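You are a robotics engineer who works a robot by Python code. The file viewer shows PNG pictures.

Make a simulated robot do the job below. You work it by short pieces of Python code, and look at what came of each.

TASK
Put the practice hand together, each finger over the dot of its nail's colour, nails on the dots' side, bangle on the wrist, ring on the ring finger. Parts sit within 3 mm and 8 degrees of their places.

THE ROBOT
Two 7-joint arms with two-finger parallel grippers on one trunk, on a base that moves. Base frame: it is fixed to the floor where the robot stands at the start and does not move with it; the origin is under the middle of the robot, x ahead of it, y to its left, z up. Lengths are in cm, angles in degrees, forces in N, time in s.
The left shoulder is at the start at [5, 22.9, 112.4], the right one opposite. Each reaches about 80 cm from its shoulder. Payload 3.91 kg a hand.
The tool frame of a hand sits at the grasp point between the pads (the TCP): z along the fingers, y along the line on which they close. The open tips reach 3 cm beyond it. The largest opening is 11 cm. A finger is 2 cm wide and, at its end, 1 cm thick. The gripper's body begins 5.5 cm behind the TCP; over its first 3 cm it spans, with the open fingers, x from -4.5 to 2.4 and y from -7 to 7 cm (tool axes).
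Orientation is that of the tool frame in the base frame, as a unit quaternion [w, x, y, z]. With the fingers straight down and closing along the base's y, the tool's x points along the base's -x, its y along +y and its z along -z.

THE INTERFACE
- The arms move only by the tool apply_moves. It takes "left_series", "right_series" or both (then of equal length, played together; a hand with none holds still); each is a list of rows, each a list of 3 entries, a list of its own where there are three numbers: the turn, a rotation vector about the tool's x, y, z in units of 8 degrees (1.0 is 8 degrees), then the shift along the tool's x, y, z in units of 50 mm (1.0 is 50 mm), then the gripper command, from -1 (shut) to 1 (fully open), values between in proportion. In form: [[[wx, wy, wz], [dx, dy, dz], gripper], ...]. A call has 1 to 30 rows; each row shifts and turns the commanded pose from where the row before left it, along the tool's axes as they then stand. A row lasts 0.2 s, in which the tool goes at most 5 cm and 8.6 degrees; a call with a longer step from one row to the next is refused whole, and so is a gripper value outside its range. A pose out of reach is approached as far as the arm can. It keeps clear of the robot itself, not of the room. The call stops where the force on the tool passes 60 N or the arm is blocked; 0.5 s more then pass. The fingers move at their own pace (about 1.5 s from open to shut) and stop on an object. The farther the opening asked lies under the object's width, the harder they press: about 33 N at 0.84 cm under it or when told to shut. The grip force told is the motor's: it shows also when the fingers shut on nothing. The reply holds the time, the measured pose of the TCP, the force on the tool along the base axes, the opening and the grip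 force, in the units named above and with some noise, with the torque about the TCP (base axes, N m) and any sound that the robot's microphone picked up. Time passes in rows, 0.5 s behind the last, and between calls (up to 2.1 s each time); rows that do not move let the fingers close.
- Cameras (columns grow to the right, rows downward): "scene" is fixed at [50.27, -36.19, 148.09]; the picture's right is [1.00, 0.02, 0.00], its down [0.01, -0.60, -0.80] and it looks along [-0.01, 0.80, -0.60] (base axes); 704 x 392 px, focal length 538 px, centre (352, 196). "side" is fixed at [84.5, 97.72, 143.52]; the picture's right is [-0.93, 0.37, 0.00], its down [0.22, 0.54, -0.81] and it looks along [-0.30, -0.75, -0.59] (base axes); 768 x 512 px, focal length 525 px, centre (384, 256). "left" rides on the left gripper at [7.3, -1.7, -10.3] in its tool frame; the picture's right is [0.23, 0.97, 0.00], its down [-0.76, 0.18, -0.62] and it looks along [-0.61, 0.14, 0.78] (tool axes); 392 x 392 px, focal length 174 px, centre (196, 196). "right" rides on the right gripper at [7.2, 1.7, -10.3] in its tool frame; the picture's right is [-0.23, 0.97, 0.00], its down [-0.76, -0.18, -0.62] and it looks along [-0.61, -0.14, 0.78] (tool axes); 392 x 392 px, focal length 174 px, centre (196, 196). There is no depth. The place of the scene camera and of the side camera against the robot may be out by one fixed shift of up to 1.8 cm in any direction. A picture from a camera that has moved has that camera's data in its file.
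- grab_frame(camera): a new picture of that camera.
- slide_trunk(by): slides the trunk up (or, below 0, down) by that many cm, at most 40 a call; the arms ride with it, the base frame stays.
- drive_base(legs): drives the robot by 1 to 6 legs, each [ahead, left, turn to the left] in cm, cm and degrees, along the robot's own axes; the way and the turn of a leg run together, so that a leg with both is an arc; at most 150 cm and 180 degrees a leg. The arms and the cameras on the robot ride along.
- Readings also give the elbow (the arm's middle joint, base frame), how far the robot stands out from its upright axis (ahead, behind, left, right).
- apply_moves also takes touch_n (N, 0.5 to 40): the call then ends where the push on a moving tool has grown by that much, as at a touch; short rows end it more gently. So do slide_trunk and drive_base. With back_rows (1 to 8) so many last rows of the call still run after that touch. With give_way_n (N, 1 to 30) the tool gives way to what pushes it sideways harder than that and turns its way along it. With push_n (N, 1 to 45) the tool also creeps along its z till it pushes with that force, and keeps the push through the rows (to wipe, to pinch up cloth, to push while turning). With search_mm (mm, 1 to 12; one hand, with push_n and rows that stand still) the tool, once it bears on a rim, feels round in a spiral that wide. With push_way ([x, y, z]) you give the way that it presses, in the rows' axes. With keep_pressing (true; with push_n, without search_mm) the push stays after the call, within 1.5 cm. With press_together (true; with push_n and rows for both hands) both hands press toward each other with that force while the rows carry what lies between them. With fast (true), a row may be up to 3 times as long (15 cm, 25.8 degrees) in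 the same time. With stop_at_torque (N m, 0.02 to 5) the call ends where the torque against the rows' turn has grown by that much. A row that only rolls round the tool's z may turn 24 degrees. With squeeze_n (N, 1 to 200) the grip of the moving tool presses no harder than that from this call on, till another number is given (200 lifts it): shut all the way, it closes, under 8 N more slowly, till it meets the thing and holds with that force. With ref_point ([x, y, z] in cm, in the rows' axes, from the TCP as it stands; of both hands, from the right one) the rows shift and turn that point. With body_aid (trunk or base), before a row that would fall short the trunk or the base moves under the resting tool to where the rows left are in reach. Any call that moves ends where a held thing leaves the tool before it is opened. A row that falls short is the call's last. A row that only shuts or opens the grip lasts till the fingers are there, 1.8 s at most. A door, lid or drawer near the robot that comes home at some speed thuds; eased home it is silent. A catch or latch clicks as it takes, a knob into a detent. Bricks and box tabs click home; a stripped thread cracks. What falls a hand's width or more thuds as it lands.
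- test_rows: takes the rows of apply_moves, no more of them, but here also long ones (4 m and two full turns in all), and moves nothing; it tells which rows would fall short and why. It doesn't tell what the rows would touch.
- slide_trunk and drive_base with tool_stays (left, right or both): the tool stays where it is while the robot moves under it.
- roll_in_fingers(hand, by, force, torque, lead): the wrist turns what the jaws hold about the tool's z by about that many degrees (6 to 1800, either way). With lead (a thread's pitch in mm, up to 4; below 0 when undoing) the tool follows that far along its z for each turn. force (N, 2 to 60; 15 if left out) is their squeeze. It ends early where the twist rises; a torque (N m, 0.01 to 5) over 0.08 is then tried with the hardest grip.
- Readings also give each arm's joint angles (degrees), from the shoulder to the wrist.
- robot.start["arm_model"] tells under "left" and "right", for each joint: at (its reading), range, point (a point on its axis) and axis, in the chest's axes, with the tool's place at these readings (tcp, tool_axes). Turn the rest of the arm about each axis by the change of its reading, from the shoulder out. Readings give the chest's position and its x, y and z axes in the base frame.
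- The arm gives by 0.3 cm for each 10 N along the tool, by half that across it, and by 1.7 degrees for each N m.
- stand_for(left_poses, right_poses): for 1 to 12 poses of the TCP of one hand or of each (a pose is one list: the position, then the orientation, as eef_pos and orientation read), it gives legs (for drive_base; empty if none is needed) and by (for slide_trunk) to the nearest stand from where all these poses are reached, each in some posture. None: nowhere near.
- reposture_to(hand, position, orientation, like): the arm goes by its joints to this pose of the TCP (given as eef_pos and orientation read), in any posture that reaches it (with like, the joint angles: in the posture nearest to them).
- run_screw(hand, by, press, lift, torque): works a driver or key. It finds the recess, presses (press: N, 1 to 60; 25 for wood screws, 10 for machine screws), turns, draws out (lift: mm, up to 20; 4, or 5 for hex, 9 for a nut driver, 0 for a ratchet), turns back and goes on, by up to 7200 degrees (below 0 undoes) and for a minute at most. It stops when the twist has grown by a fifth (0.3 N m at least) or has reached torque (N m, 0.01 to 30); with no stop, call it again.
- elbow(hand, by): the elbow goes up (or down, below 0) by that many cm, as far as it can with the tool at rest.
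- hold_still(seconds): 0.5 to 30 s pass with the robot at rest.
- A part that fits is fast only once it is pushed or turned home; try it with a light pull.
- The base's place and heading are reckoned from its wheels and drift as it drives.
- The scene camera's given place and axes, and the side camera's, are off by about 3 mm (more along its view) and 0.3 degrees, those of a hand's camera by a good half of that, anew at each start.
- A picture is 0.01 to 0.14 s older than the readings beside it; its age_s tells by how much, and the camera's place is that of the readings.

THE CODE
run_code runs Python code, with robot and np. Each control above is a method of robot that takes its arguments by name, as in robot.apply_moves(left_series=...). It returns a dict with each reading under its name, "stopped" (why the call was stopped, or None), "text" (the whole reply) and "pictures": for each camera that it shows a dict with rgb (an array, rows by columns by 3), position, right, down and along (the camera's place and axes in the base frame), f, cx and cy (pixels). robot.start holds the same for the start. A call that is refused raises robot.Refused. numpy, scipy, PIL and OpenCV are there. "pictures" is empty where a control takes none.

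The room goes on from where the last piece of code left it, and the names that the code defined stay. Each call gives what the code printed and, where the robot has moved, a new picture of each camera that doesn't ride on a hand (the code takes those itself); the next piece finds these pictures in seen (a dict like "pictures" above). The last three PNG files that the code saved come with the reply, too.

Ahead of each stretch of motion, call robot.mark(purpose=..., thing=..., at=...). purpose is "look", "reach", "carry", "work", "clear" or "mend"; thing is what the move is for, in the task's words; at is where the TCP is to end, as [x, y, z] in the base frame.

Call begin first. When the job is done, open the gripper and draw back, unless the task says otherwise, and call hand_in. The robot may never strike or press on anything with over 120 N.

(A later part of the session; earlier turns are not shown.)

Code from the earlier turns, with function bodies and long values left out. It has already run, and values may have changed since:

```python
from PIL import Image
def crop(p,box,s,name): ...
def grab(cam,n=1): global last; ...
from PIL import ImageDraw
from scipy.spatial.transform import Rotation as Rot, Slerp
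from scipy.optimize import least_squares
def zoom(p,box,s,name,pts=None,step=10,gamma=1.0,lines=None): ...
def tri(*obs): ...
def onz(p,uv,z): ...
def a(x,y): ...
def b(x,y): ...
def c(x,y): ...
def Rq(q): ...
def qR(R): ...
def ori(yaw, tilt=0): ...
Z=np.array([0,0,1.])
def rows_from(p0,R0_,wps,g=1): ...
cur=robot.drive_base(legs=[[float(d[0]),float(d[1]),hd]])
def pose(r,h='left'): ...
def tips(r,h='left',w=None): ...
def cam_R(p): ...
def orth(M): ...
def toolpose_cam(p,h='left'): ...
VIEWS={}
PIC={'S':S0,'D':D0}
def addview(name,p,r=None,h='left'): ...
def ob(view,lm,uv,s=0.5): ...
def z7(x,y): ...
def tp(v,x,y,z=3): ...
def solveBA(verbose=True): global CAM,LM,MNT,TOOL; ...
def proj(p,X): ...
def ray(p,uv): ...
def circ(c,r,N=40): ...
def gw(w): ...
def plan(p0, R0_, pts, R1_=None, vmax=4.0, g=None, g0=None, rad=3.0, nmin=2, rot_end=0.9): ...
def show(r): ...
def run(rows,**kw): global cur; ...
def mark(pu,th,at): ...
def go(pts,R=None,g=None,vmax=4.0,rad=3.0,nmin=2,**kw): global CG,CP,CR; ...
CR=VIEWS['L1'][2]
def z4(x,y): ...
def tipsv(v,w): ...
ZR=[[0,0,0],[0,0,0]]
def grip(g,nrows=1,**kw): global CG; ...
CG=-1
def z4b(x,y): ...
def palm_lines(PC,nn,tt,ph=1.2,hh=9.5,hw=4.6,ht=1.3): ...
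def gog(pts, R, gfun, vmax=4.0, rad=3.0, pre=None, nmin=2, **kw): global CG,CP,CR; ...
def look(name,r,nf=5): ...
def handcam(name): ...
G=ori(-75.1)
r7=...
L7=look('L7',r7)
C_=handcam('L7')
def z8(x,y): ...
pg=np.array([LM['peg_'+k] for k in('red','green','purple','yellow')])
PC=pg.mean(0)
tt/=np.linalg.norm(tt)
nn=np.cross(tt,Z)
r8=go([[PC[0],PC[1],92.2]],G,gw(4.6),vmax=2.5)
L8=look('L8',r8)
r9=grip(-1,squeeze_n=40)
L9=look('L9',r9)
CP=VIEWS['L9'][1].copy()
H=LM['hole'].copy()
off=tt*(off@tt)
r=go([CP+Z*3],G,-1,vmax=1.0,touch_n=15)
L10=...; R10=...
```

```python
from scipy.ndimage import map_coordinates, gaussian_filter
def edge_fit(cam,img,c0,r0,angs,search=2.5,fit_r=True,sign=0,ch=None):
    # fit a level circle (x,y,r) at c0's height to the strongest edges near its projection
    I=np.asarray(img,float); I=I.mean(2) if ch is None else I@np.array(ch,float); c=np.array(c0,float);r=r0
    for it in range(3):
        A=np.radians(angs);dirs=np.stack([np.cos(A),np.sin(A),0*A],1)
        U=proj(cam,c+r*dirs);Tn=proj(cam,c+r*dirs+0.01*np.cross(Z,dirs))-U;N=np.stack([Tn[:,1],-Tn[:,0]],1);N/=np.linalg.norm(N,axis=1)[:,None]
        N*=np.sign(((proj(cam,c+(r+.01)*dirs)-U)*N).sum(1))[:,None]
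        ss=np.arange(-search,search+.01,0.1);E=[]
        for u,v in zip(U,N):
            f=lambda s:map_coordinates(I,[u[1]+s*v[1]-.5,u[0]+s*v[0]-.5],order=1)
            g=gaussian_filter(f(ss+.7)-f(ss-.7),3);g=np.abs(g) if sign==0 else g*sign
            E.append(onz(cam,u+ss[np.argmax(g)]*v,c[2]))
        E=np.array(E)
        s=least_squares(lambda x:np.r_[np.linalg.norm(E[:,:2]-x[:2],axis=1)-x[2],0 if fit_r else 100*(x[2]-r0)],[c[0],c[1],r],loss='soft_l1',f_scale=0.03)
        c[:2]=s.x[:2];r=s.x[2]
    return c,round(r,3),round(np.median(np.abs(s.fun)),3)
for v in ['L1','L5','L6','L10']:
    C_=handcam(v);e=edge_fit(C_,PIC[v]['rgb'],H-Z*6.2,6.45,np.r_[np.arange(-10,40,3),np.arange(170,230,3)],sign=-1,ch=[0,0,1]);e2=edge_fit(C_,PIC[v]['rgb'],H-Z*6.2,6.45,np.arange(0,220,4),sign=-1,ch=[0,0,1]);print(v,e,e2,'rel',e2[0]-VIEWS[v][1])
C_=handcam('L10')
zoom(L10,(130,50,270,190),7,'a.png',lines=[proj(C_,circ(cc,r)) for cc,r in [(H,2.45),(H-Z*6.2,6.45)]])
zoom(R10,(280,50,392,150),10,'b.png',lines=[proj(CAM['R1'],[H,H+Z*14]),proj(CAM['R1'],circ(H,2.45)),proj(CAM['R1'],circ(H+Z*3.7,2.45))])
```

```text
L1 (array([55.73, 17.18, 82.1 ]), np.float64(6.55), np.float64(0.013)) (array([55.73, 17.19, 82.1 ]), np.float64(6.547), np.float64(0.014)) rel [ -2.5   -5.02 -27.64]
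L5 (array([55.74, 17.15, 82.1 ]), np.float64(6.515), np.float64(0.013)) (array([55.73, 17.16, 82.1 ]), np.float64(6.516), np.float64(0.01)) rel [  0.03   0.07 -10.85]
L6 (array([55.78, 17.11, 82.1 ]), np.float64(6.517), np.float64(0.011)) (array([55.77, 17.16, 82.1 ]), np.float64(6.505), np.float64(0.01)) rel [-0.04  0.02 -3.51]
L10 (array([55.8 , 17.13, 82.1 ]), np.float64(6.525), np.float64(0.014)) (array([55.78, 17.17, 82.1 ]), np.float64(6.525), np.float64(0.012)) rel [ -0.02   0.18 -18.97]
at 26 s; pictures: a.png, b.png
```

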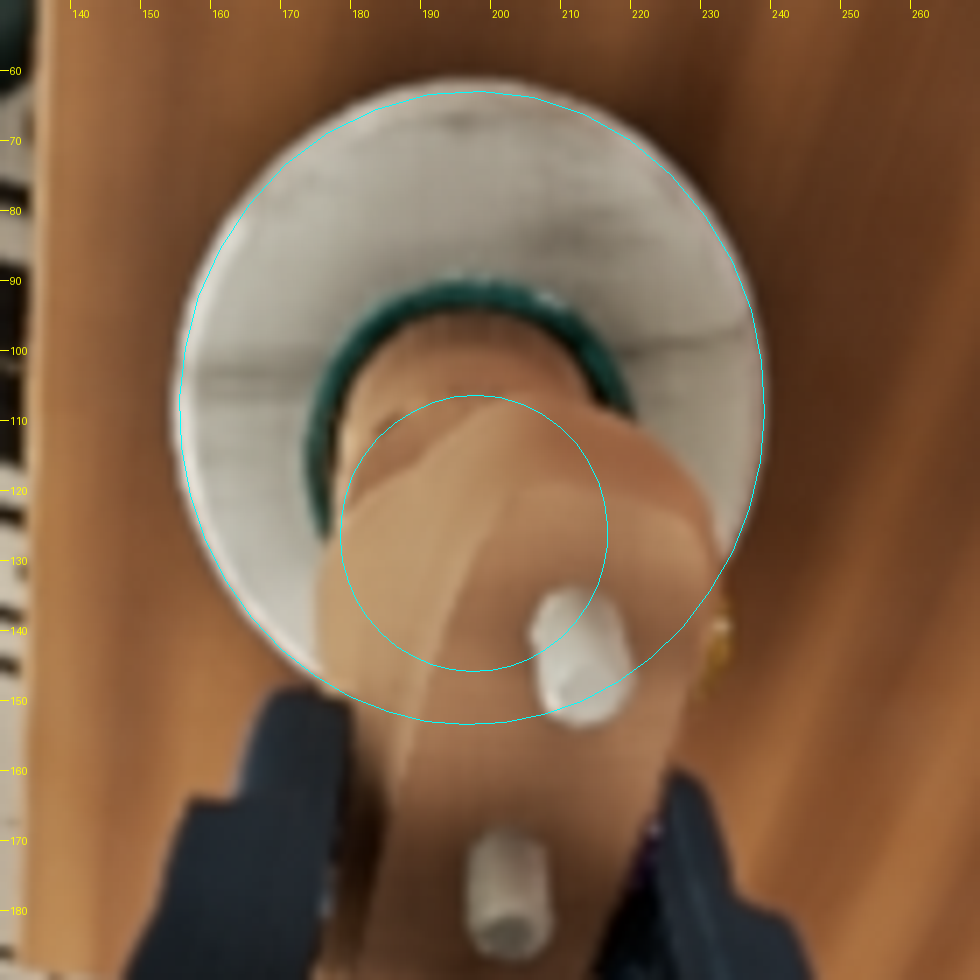

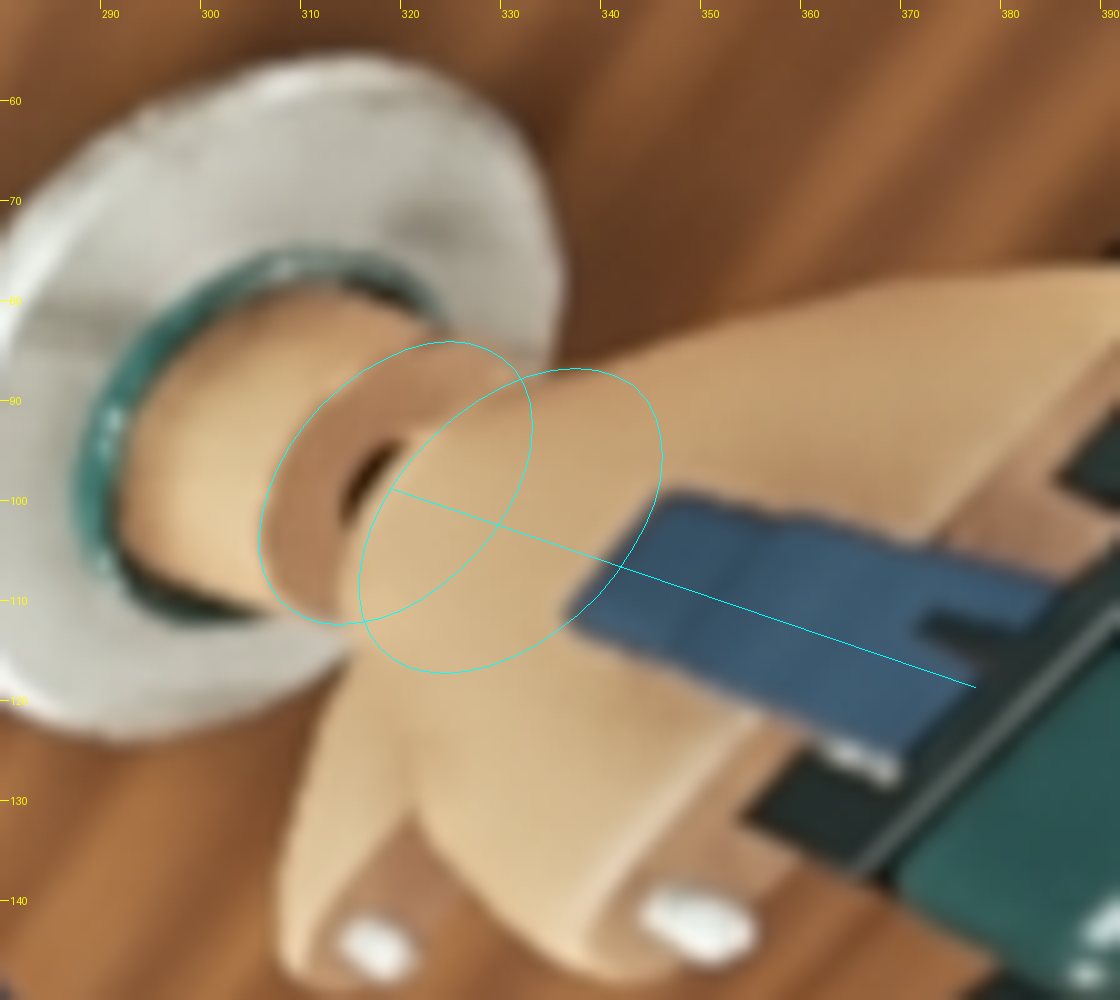

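```python
CP=VIEWS['L10'][1].copy();tg=CP+np.array([-0.03,0.21,0])
mark('carry','palm',[tg[0],tg[1],97.4])
r11=go([[tg[0],tg[1],100.0],[tg[0],tg[1],97.1]],G,-1,vmax=0.35,rad=0.3,touch_n=5)
L11=look('L11',r11);S11=grab('scene',4);D11=grab('side',4)
zoom(L11,(130,70,270,225),6,'a.png');zoom(S11,(360,240,450,360),8,'b.png');zoom(D11,(325,170,410,280),9,'c.png')
```

```text
t 29.1 pos [55.86 17.43 97.65] yaw -75.05 lean [-0.14 -0.18] F [-2.8, -3.3, -0.6] T [-0.08, -0.01, -0.02] w 3.12 gf 32.7 stopped stopped in row 13 (left hand): the force on the tool changed by as much as was asked; the commanded pose now lies on the row's line, as far along as the tool got
   J [68.3, 74.1, -56.5, 131.9, 94.1, -103.1, 22.9] chest [12.19, 17.02, 112.37]
   >> left joints allow a turn about the tool's z of: [190.0, -150.0]
   >> heard: snap
   >> stopped in row 13 (left hand): the force on the tool changed by as much as was asked; the commanded pose now lies on the row's line, as far along as the tool got
   meas-cmd [0.08 0.23 0.55]
   cam says [55.79 17.14 97.54]
at 29 s; pictures: scene, side, a.png, b.png, c.png
```

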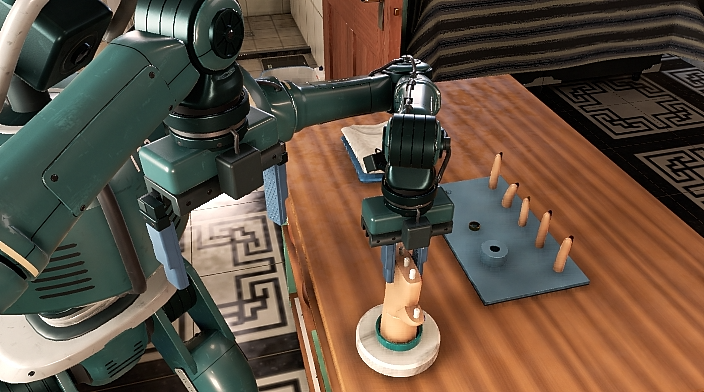

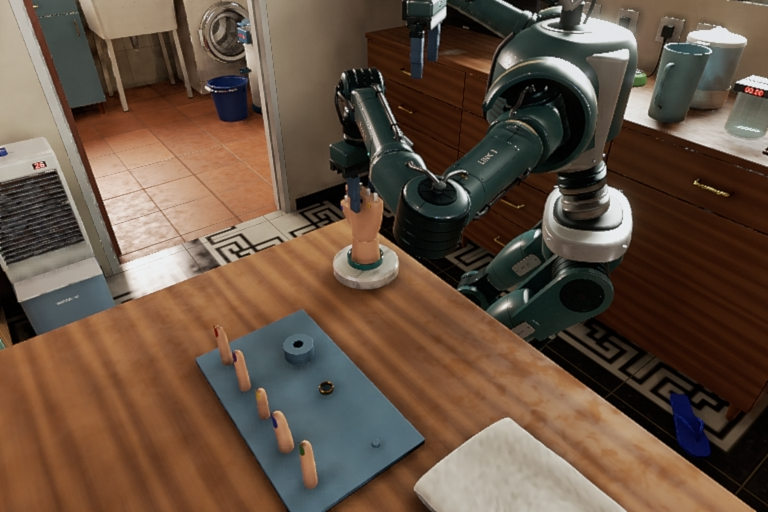

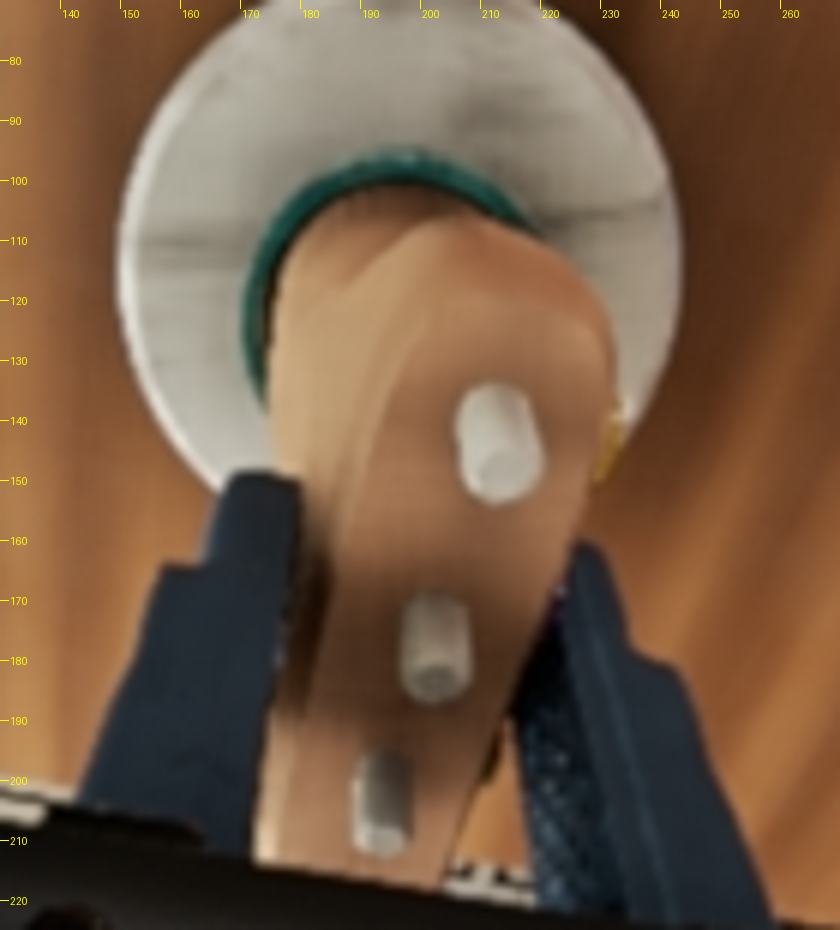

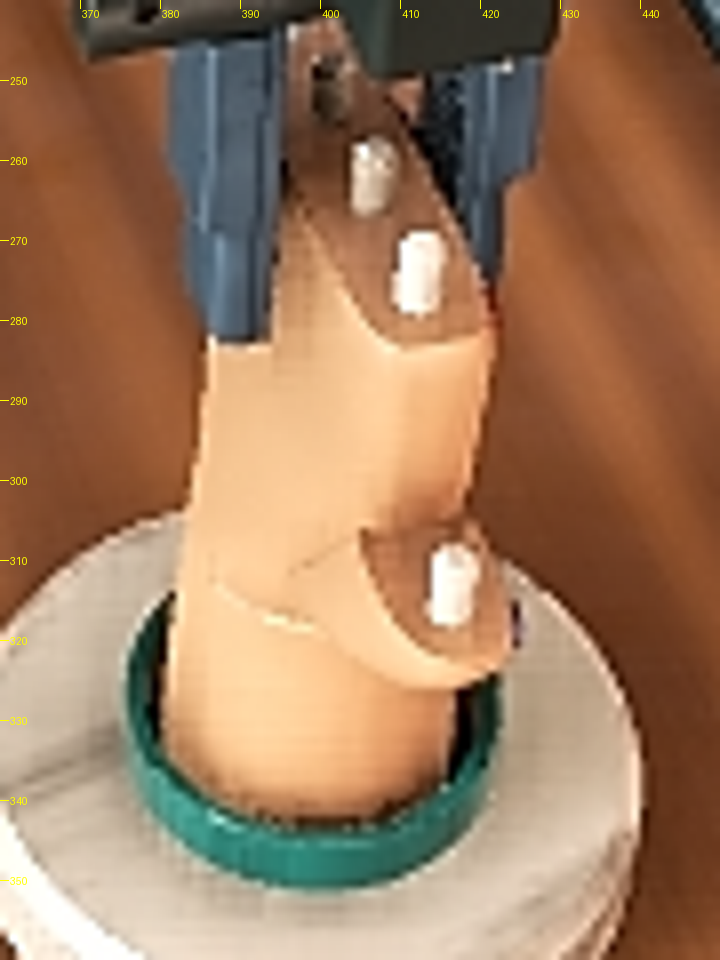

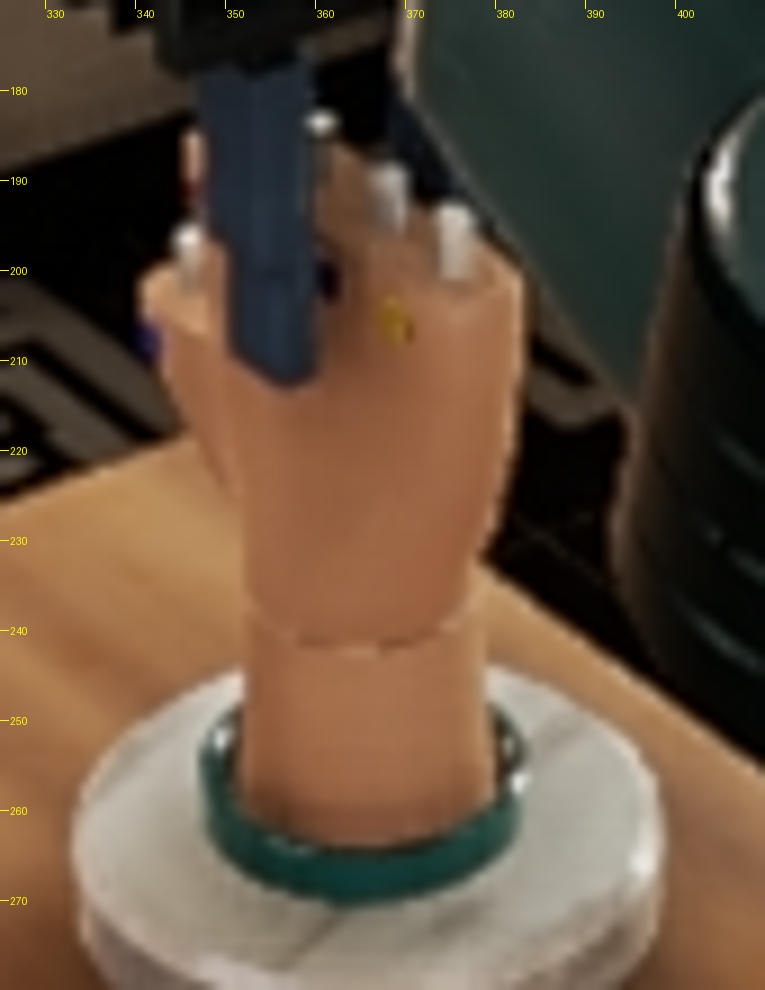

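```python
def nudge(d,still=2,g=None,**kw):
    global CP
    g=CG if g is None else g
    rows=[[[0,0,0],[float(x) for x in CR.inv().apply(np.array(d,float))/5],g]]+[ZR+[g]]*still
    r=run(rows,**kw);CP=CP+np.array(d);return r
CP=VIEWS['L11'][1].copy()
mark('work','palm',CP)
ra=nudge([-0.03,-0.04,-0.3]);rb=nudge([0,0,0.42])
```

```text
t 29.7 pos [55.82 17.39 97.63] yaw -75.05 lean [0.16 0.02] F [-3.3, -1.2, 5.1] T [0.06, -0.06, 0.0] w 3.12 gf 33.5 stopped None
   J [68.3, 73.8, -56.6, 131.9, 93.9, -103.3, 23.0] chest [12.16, 17.0, 112.35]
   >> left_mean force: [-4.05, -0.67, 4.76]
   >> left joints allow a turn about the tool's z of: [190.0, -150.0]
t 30.5 pos [55.91 17.41 97.66] yaw -75.14 lean [-0.34  0.12] F [-2.8, -0.6, -5.5] T [-0.08, 0.08, -0.04] w 3.12 gf 32.9 stopped None
   J [68.3, 73.9, -56.5, 131.7, 94.2, -103.3, 22.8] chest [12.3, 17.12, 112.36]
   >> left_mean force: [-1.84, -1.76, -4.27]
   >> left joints allow a turn about the tool's z of: [190.0, -150.0]
at 30 s; pictures: scene, side
```

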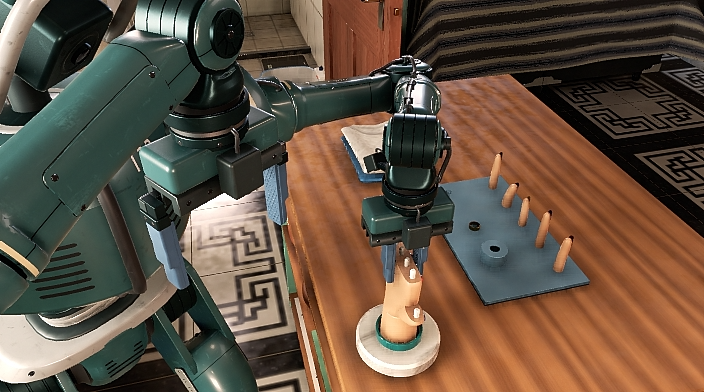

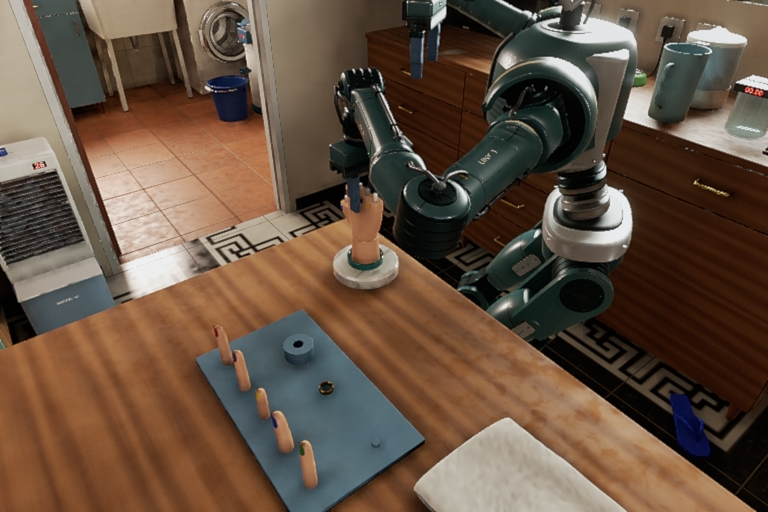

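```python
ZT=80.75
FG={}
for k,(r,o) in {'blue':(1.05,0.85),'green':(0.88,0.65),'purple':(0.85,0.65),'red':(0.88,0.65),'yellow':(0.78,0.6)}.items():
    p=LM['nail_'+k]-nn*o;FG[k]=dict(c=np.array([p[0],p[1],ZT]),r=r,h=p[2]-ZT-0.1)
def sil_edges(cam,img,c,r,zs,search=3.0,ch=(1,0,-1)):
    I=np.asarray(img,float)@np.array(ch,float);out=[]
    for z in zs:
        cc=np.array([c[0],c[1],z]);v=cc-cam['position'];v[2]=0;D=np.linalg.norm(v);v/=D;s_=np.cross(Z,v)
        for sg in(1,-1):
            dirv=sg*s_*np.sqrt(1-(r/D)**2)-v*r/D
            u=proj(cam,cc+dirv*r);T_=proj(cam,cc+dirv*r+Z*.01)-u;N=np.array([T_[1],-T_[0]]);N/=np.linalg.norm(N);N*=np.sign(N@(proj(cam,cc+dirv*(r+.01))-u))
            if not(5<u[0]<I.shape[1]-5 and 5<u[1]<I.shape[0]-5): continue
            ss=np.arange(-search,search+.01,.1);f=lambda s:map_coordinates(I,[u[1]+s*N[1]-.5,u[0]+s*N[0]-.5],order=1)
            g=-gaussian_filter(f(ss+.7)-f(ss-.7),3);j=np.argmax(g)
            if g[j]>12 and 0<j<len(ss)-1:
                o,d=ray(cam,u+ss[j]*N);m=np.cross(Z,d);m/=np.linalg.norm(m);out.append((o,m*sg,z,np.linalg.norm(cc-o)/cam['f']))
    return out
def fit_finger(c,r,h,views,z0=ZT,ch=(1,0,0)):
    x=np.array([c[0],c[1],r,0.])
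    for it in range(3):
        E=[];tag=[]
        for nm,cam,img in views:
            e=sil_edges(cam,img,x[:2],x[2],z0+np.arange(0.6,h-2.2,0.3),ch=ch);E+=e;tag+=[nm]*len(e)
        f=lambda x:np.array([((o[:2]-x[:2])@m[:2]-(x[2]+x[3]*(z-z0-2)))/s for o,m,z,s in E])
        s=least_squares(f,x,loss='cauchy',f_scale=0.4);x=s.x
    return x,{nm:(tag.count(nm),round(float(np.median(np.abs(s.fun[np.array(tag)==nm]))),2)) for nm in set(tag)}
VV={'blue':['L1','L2'],'green':['L2','L3','L4'],'purple':['L7'],'red':['L7'],'yellow':['L2','L7']}
for k,F in FG.items():
    views=[('S',CAM['S'],S11['rgb']),('D',CAM['D'],D11['rgb'])]+[(v,CAM[v],PIC[v]['rgb']) for v in VV[k]]
    if k in('yellow','purple'): views.append(('L9',handcam('L9'),L9['rgb']))
    if k in('red','purple'): views.append(('L11',handcam('L11'),L11['rgb']))
    x,info=fit_finger(F['c'],F['r'],F['h'],views);print(k,F['c'],x,info,'nail off',(LM['nail_'+k][:2]-x[:2])@np.array([nn[:2],tt[:2]]).T);F['fit']=x
zoom(D11,(205,315,325,495),6,'a.png');zoom(S11,(480,145,585,280),8,'b.png');zoom(L7,(250,0,380,165),7,'c.png',gamma=0.7)
```

```text
blue [80.84 50.05 80.75] [80.53 50.73  0.86 -0.11] {'S': (17, 1.08), 'D': (24, 0.25), 'L2': (9, 1.07), 'L1': (15, 0.89)} nail off [ 0.98 -0.73]
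green [79.04 57.56 80.75] [78.96 57.75  0.89 -0.02] {'L4': (35, 0.19), 'L2': (42, 0.18), 'L3': (31, 0.28), 'S': (42, 0.55), 'D': (40, 0.14)} nail off [ 0.68 -0.2 ]
purple [83.76 38.8  80.75] [83.88 38.82  0.82 -0.01] {'S': (38, 0.27), 'L9': (36, 0.31), 'L7': (38, 0.35), 'D': (37, 0.14)} nail off [0.53 0.01]
red [85.53 32.2  80.75] [85.54 32.43  0.84 -0.02] {'S': (36, 0.21), 'L7': (18, 0.12), 'D': (36, 0.27)} nail off [ 0.58 -0.22]
yellow [82.11 45.63 80.75] [82.23 45.18  0.77 -0.01] {'L7': (26, 0.46), 'L9': (26, 0.43), 'L2': (26, 0.2), 'S': (26, 0.34), 'D': (26, 0.27)} nail off [0.59 0.46]
at 30 s; pictures: a.png, b.png, c.png
```

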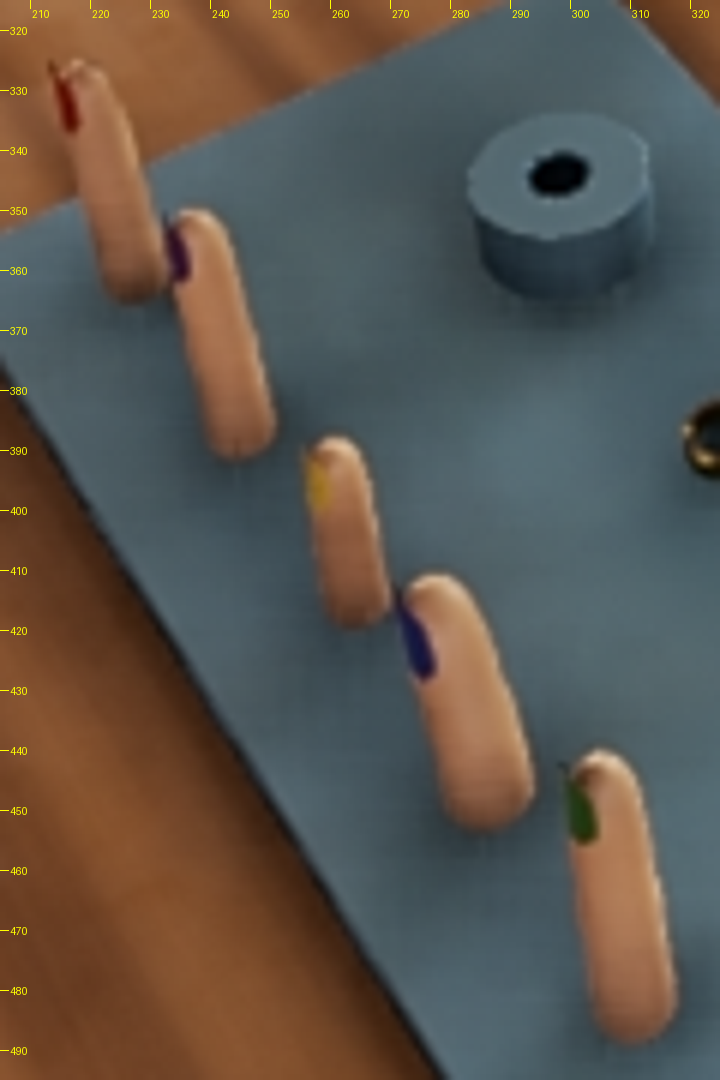

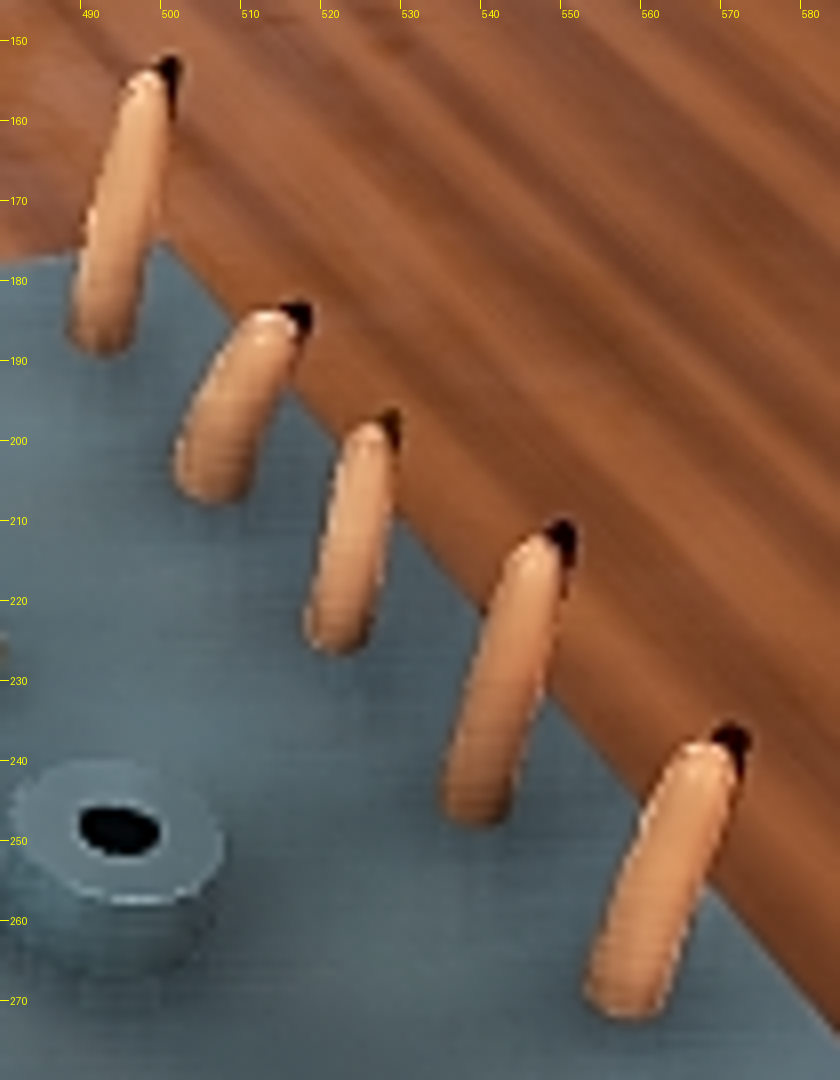

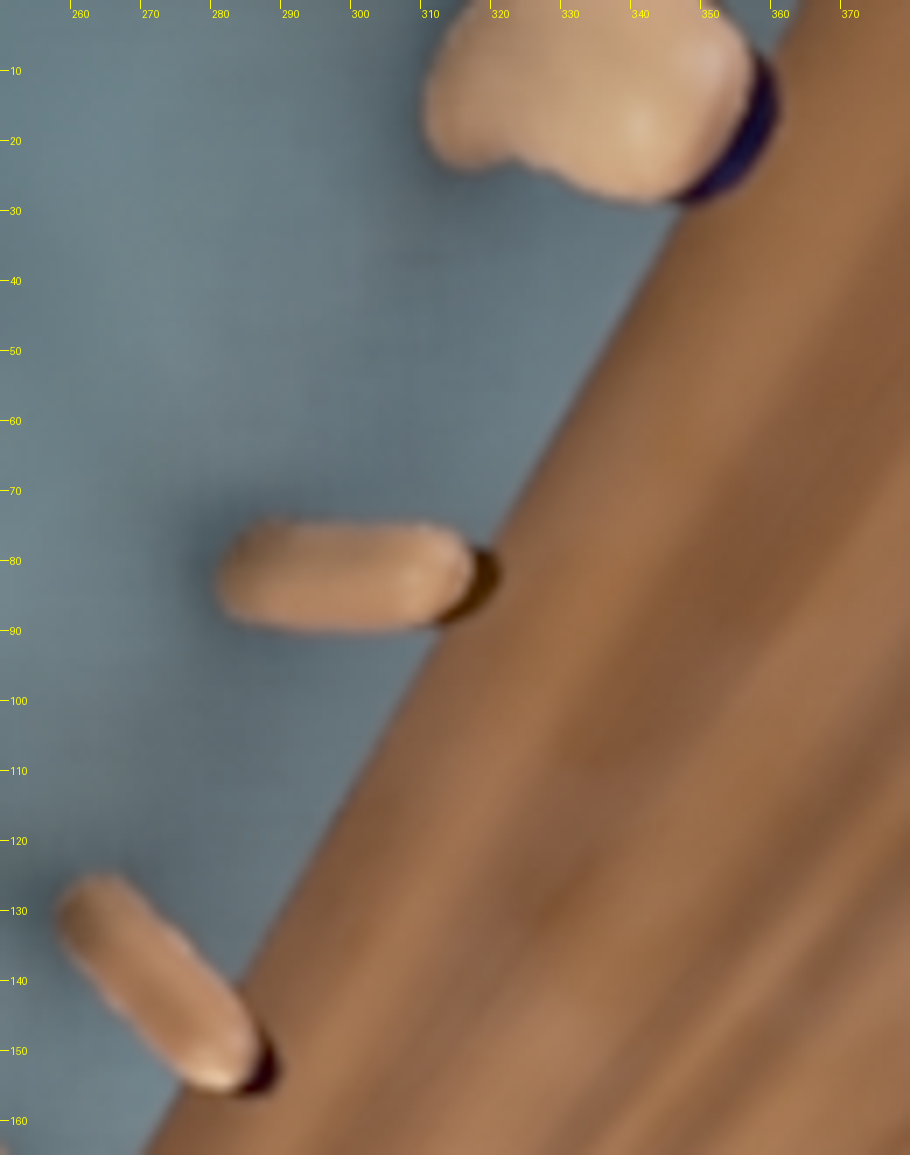

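```python
def sil_edges2(cam,img,cf,rf,zs,search=2.5,ch=(1,0,0),thr=10):
    I=np.asarray(img,float)@np.array(ch,float);out=[]
    for z in zs:
        cc=cf(z);r=rf(z);ax=cf(z+.05)-cf(z-.05);ax/=np.linalg.norm(ax)
        v=cc-cam['position'];v=v-ax*(v@ax);D=np.linalg.norm(v)
        if D<2.5: continue
        v/=D;s_=np.cross(ax,v)
        for sg in(1,-1):
            dirv=sg*s_*np.sqrt(1-(r/D)**2)-v*r/D
            u=proj(cam,cc+dirv*r);T_=proj(cam,cc+dirv*r+ax*.01)-u;N=np.array([T_[1],-T_[0]]);N/=np.linalg.norm(N);N*=np.sign(N@(proj(cam,cc+dirv*(r+.01))-u))
            if not(4<u[0]<I.shape[1]-4 and 4<u[1]<I.shape[0]-4): continue
            ss=np.arange(-search,search+.01,.1);f=lambda s:map_coordinates(I,[u[1]+s*N[1]-.5,u[0]+s*N[0]-.5],order=1)
            g=-gaussian_filter(f(ss+.7)-f(ss-.7),3);j=np.argmax(g)
            if g[j]>thr and 0<j<len(ss)-1:
                o,d=ray(cam,u+ss[j]*N);m=np.cross(ax,d);m/=np.linalg.norm(m);out.append((o,m*sg,z,np.linalg.norm(cc-o)/cam['f'],u+ss[j]*N))
    return out
def fmodel(x,z0=ZT,kn=1.5):
    return (lambda z:np.array([x[0],x[1],z])+(x[4]*nn+x[5]*tt)*max(0,z-z0-kn)),(lambda z:x[2]+x[3]*(z-z0-2))
def fit_finger2(x,h,views,z0=ZT,zlo=0.5):
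    x=np.array(x,float)
    for it in range(4):
        E=[];tag=[]
        for nm,cam,img in views:
            e=sil_edges2(cam,img,*fmodel(x,z0),z0+np.arange(zlo,h-1.8,0.25));E+=e;tag+=[nm]*len(e)
        def f(x):
            cf,rf=fmodel(x,z0);return np.array([((o-cf(z))@m-rf(z))/s for o,m,z,s,_ in E])
        s=least_squares(f,x,loss='cauchy',f_scale=0.4);x=s.x
    return x,{nm:(tag.count(nm),round(float(np.median(np.abs(s.fun[np.array(tag)==nm]))),2)) for nm in set(tag)}
FV={}
for k,F in FG.items():
    views=[('S',CAM['S'],S11['rgb']),('D',CAM['D'],D11['rgb'])]+[(v,CAM[v],PIC[v]['rgb']) for v in VV[k]]
    if k in('yellow','purple'): views.append(('L9',handcam('L9'),L9['rgb']))
    if k=='blue': views.append(('L7',CAM['L7'],L7['rgb']))
    x0=[*F['fit'][:4],0,0] if k!='blue' else [80.58,51.45,1.02,-0.02,0,-0.3]
    x,info=fit_finger2(x0,F['h'],views);F['x']=x;FV[k]=views
    cf,rf=fmodel(x);N_=LM['nail_'+k]
    print(k,np.round(x,3).tolist(),info,'nt',x[:2]@nn[:2],x[:2]@tt[:2],'nail off',(N_-cf(N_[2]))@np.array([nn,tt]).T,N_[2]-ZT)
```

```text
blue [80.603, 51.371, 0.978, -0.039, 0.001, -0.271] {'L7': (16, 0.15), 'L2': (24, 0.41), 'S': (24, 0.39), 'D': (30, 0.17), 'L1': (32, 0.23)} nt 91.02560571430102 29.156401493119734 nail off [ 0.74 -0.01] 6.390237806982725
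green [78.945, 57.782, 0.884, -0.017, 0.004, -0.017] {'L4': (46, 0.14), 'L2': (54, 0.17), 'L3': (45, 0.22), 'S': (54, 0.74), 'D': (51, 0.09)} nt 91.0551563565813 35.778616696012676 nail off [ 0.66 -0.11] 8.932401795264155
purple [83.862, 38.809, 0.818, -0.013, 0.009, 0.002] {'S': (48, 0.31), 'L9': (46, 0.33), 'L7': (48, 0.4), 'D': (46, 0.1)} nt 90.97889555712729 16.17953785952222 nail off [0.49 0.  ] 8.370808051175302
red [85.5, 32.471, 0.826, -0.016, 0.01, -0.03] {'S': (46, 0.17), 'L7': (21, 0.09), 'D': (45, 0.19)} nt 90.94944945511216 9.633167166567407 nail off [ 0.54 -0.08] 8.11376416729287
yellow [82.268, 45.114, 0.764, -0.024, -0.012, 0.078] {'L7': (34, 0.36), 'L9': (34, 0.12), 'L2': (34, 0.19), 'S': (33, 0.19), 'D': (34, 0.18)} nt 91.04333966980519 22.682091615862735 nail off [0.63 0.15] 6.512886249384906
at 30 s; pictures: none, as the robot has not moved
```

```python
def base(k): return np.array([FG[k]['x'][0],FG[k]['x'][1],ZT])
CP=np.array([55.85,17.25,97.7])
mark('clear','palm',CP+Z*6)
grip(gw(4.6))
L12=look('L12',cur)
gp=base('blue')-tt*0.55;gp[2]=86.45
mark('reach','thumb (blue nail)',gp)
r13=gog([CP+Z*7.5,gp+Z*13-tt*2,gp+Z*6],G,lambda p:gw(4.6),rad=[3.5,5])
L13=look('L13',r13);S13=grab('scene',5);D13=grab('side',5);R13=grab('right',4)
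def flines(x,h,z0=ZT):
    cf,rf=fmodel(x,z0);zs=z0+np.linspace(0,h,8)
    return [np.array([cf(z) for z in zs]),circ(cf(z0),rf(z0),20),circ(cf(z0+h-1.2),rf(z0+h-1.2),20),np.array([cf(z0+h),cf(z0+h)+nn*1.2])]
C_=handcam('L13')
zoom(L13,(150,50,260,200),7,'a.png',gamma=0.8);zoom(L13,(150,50,260,200),7,'b.png',gamma=0.8,lines=[proj(C_,l) for k in('blue','green','yellow') for l in flines(FG[k]['x'],FG[k]['h'])])
```

```text
t 31.4 pos [55.91 17.4  97.66] yaw -75.05 lean [ 0.09 -0.07] F [-0.2, -0.4, -0.2] T [-0.02, -0.01, -0.02] w 4.62 gf 0.0 stopped None
   J [68.3, 73.8, -56.5, 131.8, 94.0, -103.4, 23.0] chest [12.29, 17.14, 112.37]
   >> left_mean force: [-0.83, -0.39, -0.1]
   >> left joints allow a turn about the tool's z of: [190.0, -150.0]
   cam says [55.79 17.16 97.62]
t 34.9 pos [80.6  50.77 92.59] yaw -75.21 lean [0. 0.] F [0.1, -0.2, 0.3] T [0.02, 0.03, 0.01] w 4.62 gf 0.0 stopped None
   J [59.8, 96.2, -66.4, 66.0, 95.4, -85.4, -63.4] chest [12.29, 17.14, 112.33]
   >> left joints allow a turn about the tool's z of: [100.0, -230.0]
   meas-cmd [-0.14 -0.07  0.14] elbow [50.81, 54.89, 113.67]
   cam says [80.52 50.75 92.56]
at 35 s; pictures: scene, side, a.png, b.png
```

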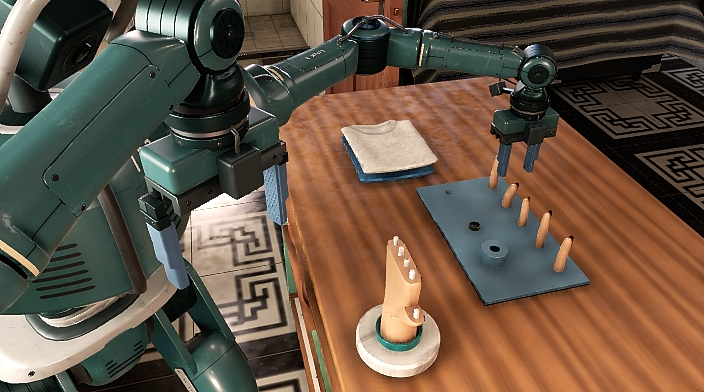

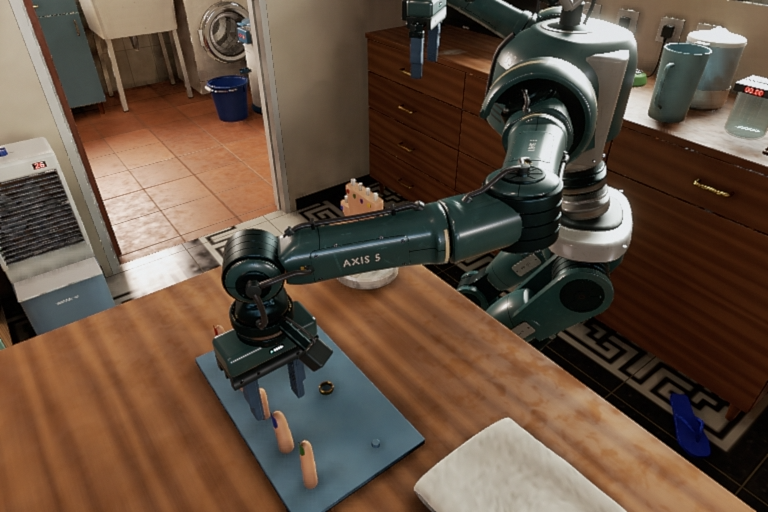

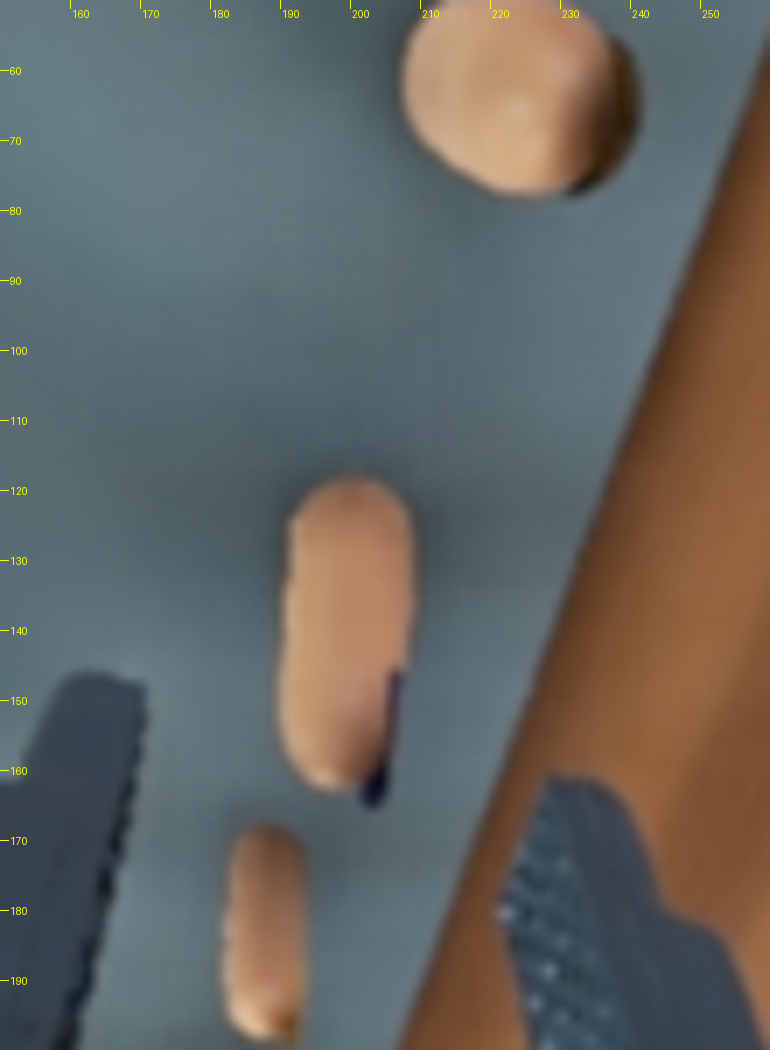

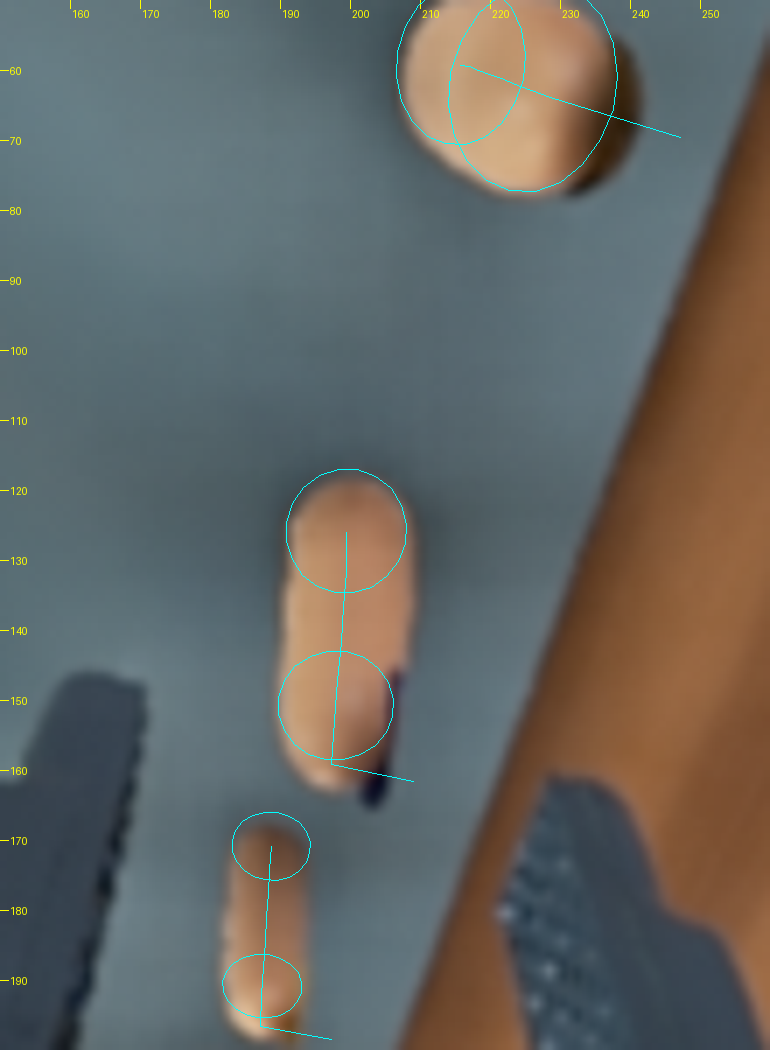

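```python
def topview(cam,img,c,half=1.6,px=450,gamma=0.7,e1=None,e2=None):
    e1=nn if e1 is None else e1;e2=tt if e2 is None else e2
    g=(np.arange(px)+.5)/px*2*half-half;X=np.array(c)+g[None,:,None]*e1-g[:,None,None]*e2
    U=proj(cam,X);I=np.asarray(img,float)
    o=np.stack([map_coordinates(I[...,k],[U[...,1]-.5,U[...,0]-.5],order=3) for k in range(3)],-1)
    im=Image.fromarray((np.clip(o/255,0,1)**gamma*255).astype(np.uint8));d=ImageDraw.Draw(im)
    for s in np.arange(-int(half*2),int(half*2)+1)*.5:
        q=(s+half)/2/half*px;d.line([q,px/2-4,q,px/2+4],fill=(0,255,255));d.line([px/2-4,q,px/2+4,q],fill=(0,255,255))
    for x in range(0,px,6): d.point([(x,px/2),(px/2,x)],fill=(0,255,255))
    return im
def sheet(ims,name,cols=None):
    cols=cols or len(ims);w=max(i.width for i in ims);h=max(i.height for i in ims)
    o=Image.new('RGB',(w*cols,h*((len(ims)+cols-1)//cols)))
    for j,i in enumerate(ims): o.paste(i,(w*(j%cols),h*(j//cols)))
    o.save(name)
def ftop(k,dz=0.5): return fmodel(FG[k]['x'])[0](ZT+FG[k]['h']-dz)
sheet([topview(handcam('L13'),L13['rgb'],ftop('green')),topview(handcam('L13'),L13['rgb'],ftop('blue')),topview(CAM['L7'],L7['rgb'],ftop('blue')),
 topview(CAM['L7'],L7['rgb'],ftop('yellow')),topview(handcam('L9'),L9['rgb'],ftop('yellow')),topview(CAM['L7'],L7['rgb'],ftop('purple'))],'a.png',3)
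PC2=np.array([55.76,17.17,93.6+97.6-92.36]);print(PC2)
def pegs(PC2): return [PC2+tt*k*2.3 for k in(-1.5,-.5,.5,1.5)]+[PC2-tt*6.0-Z*4.7]
def peglines(PC2): return [circ(p-Z*dz,r,12) for p in pegs(PC2) for dz,r in((0,.3),(1.2,.36))]
sheet([zoom(S13,(380,228,430,330),9,'x.png',lines=[proj(CAM['S'],l) for l in peglines(PC2)]),zoom(R13,(290,80,392,160),8,'x.png',lines=[proj(CAM['R1'],l) for l in peglines(PC2)])],'b.png')
sheet([zoom(L12,(165,100,245,225),7,'x.png',lines=[proj(handcam('L12'),l) for l in peglines(PC2)]),zoom(D13,(335,170,390,220),12,'x.png',lines=[proj(CAM['D'],l) for l in peglines(PC2)])],'c.png')
import os;os.remove('x.png')
```

```text
[55.76 17.17 98.84]
at 35 s; pictures: a.png, b.png, c.png
```

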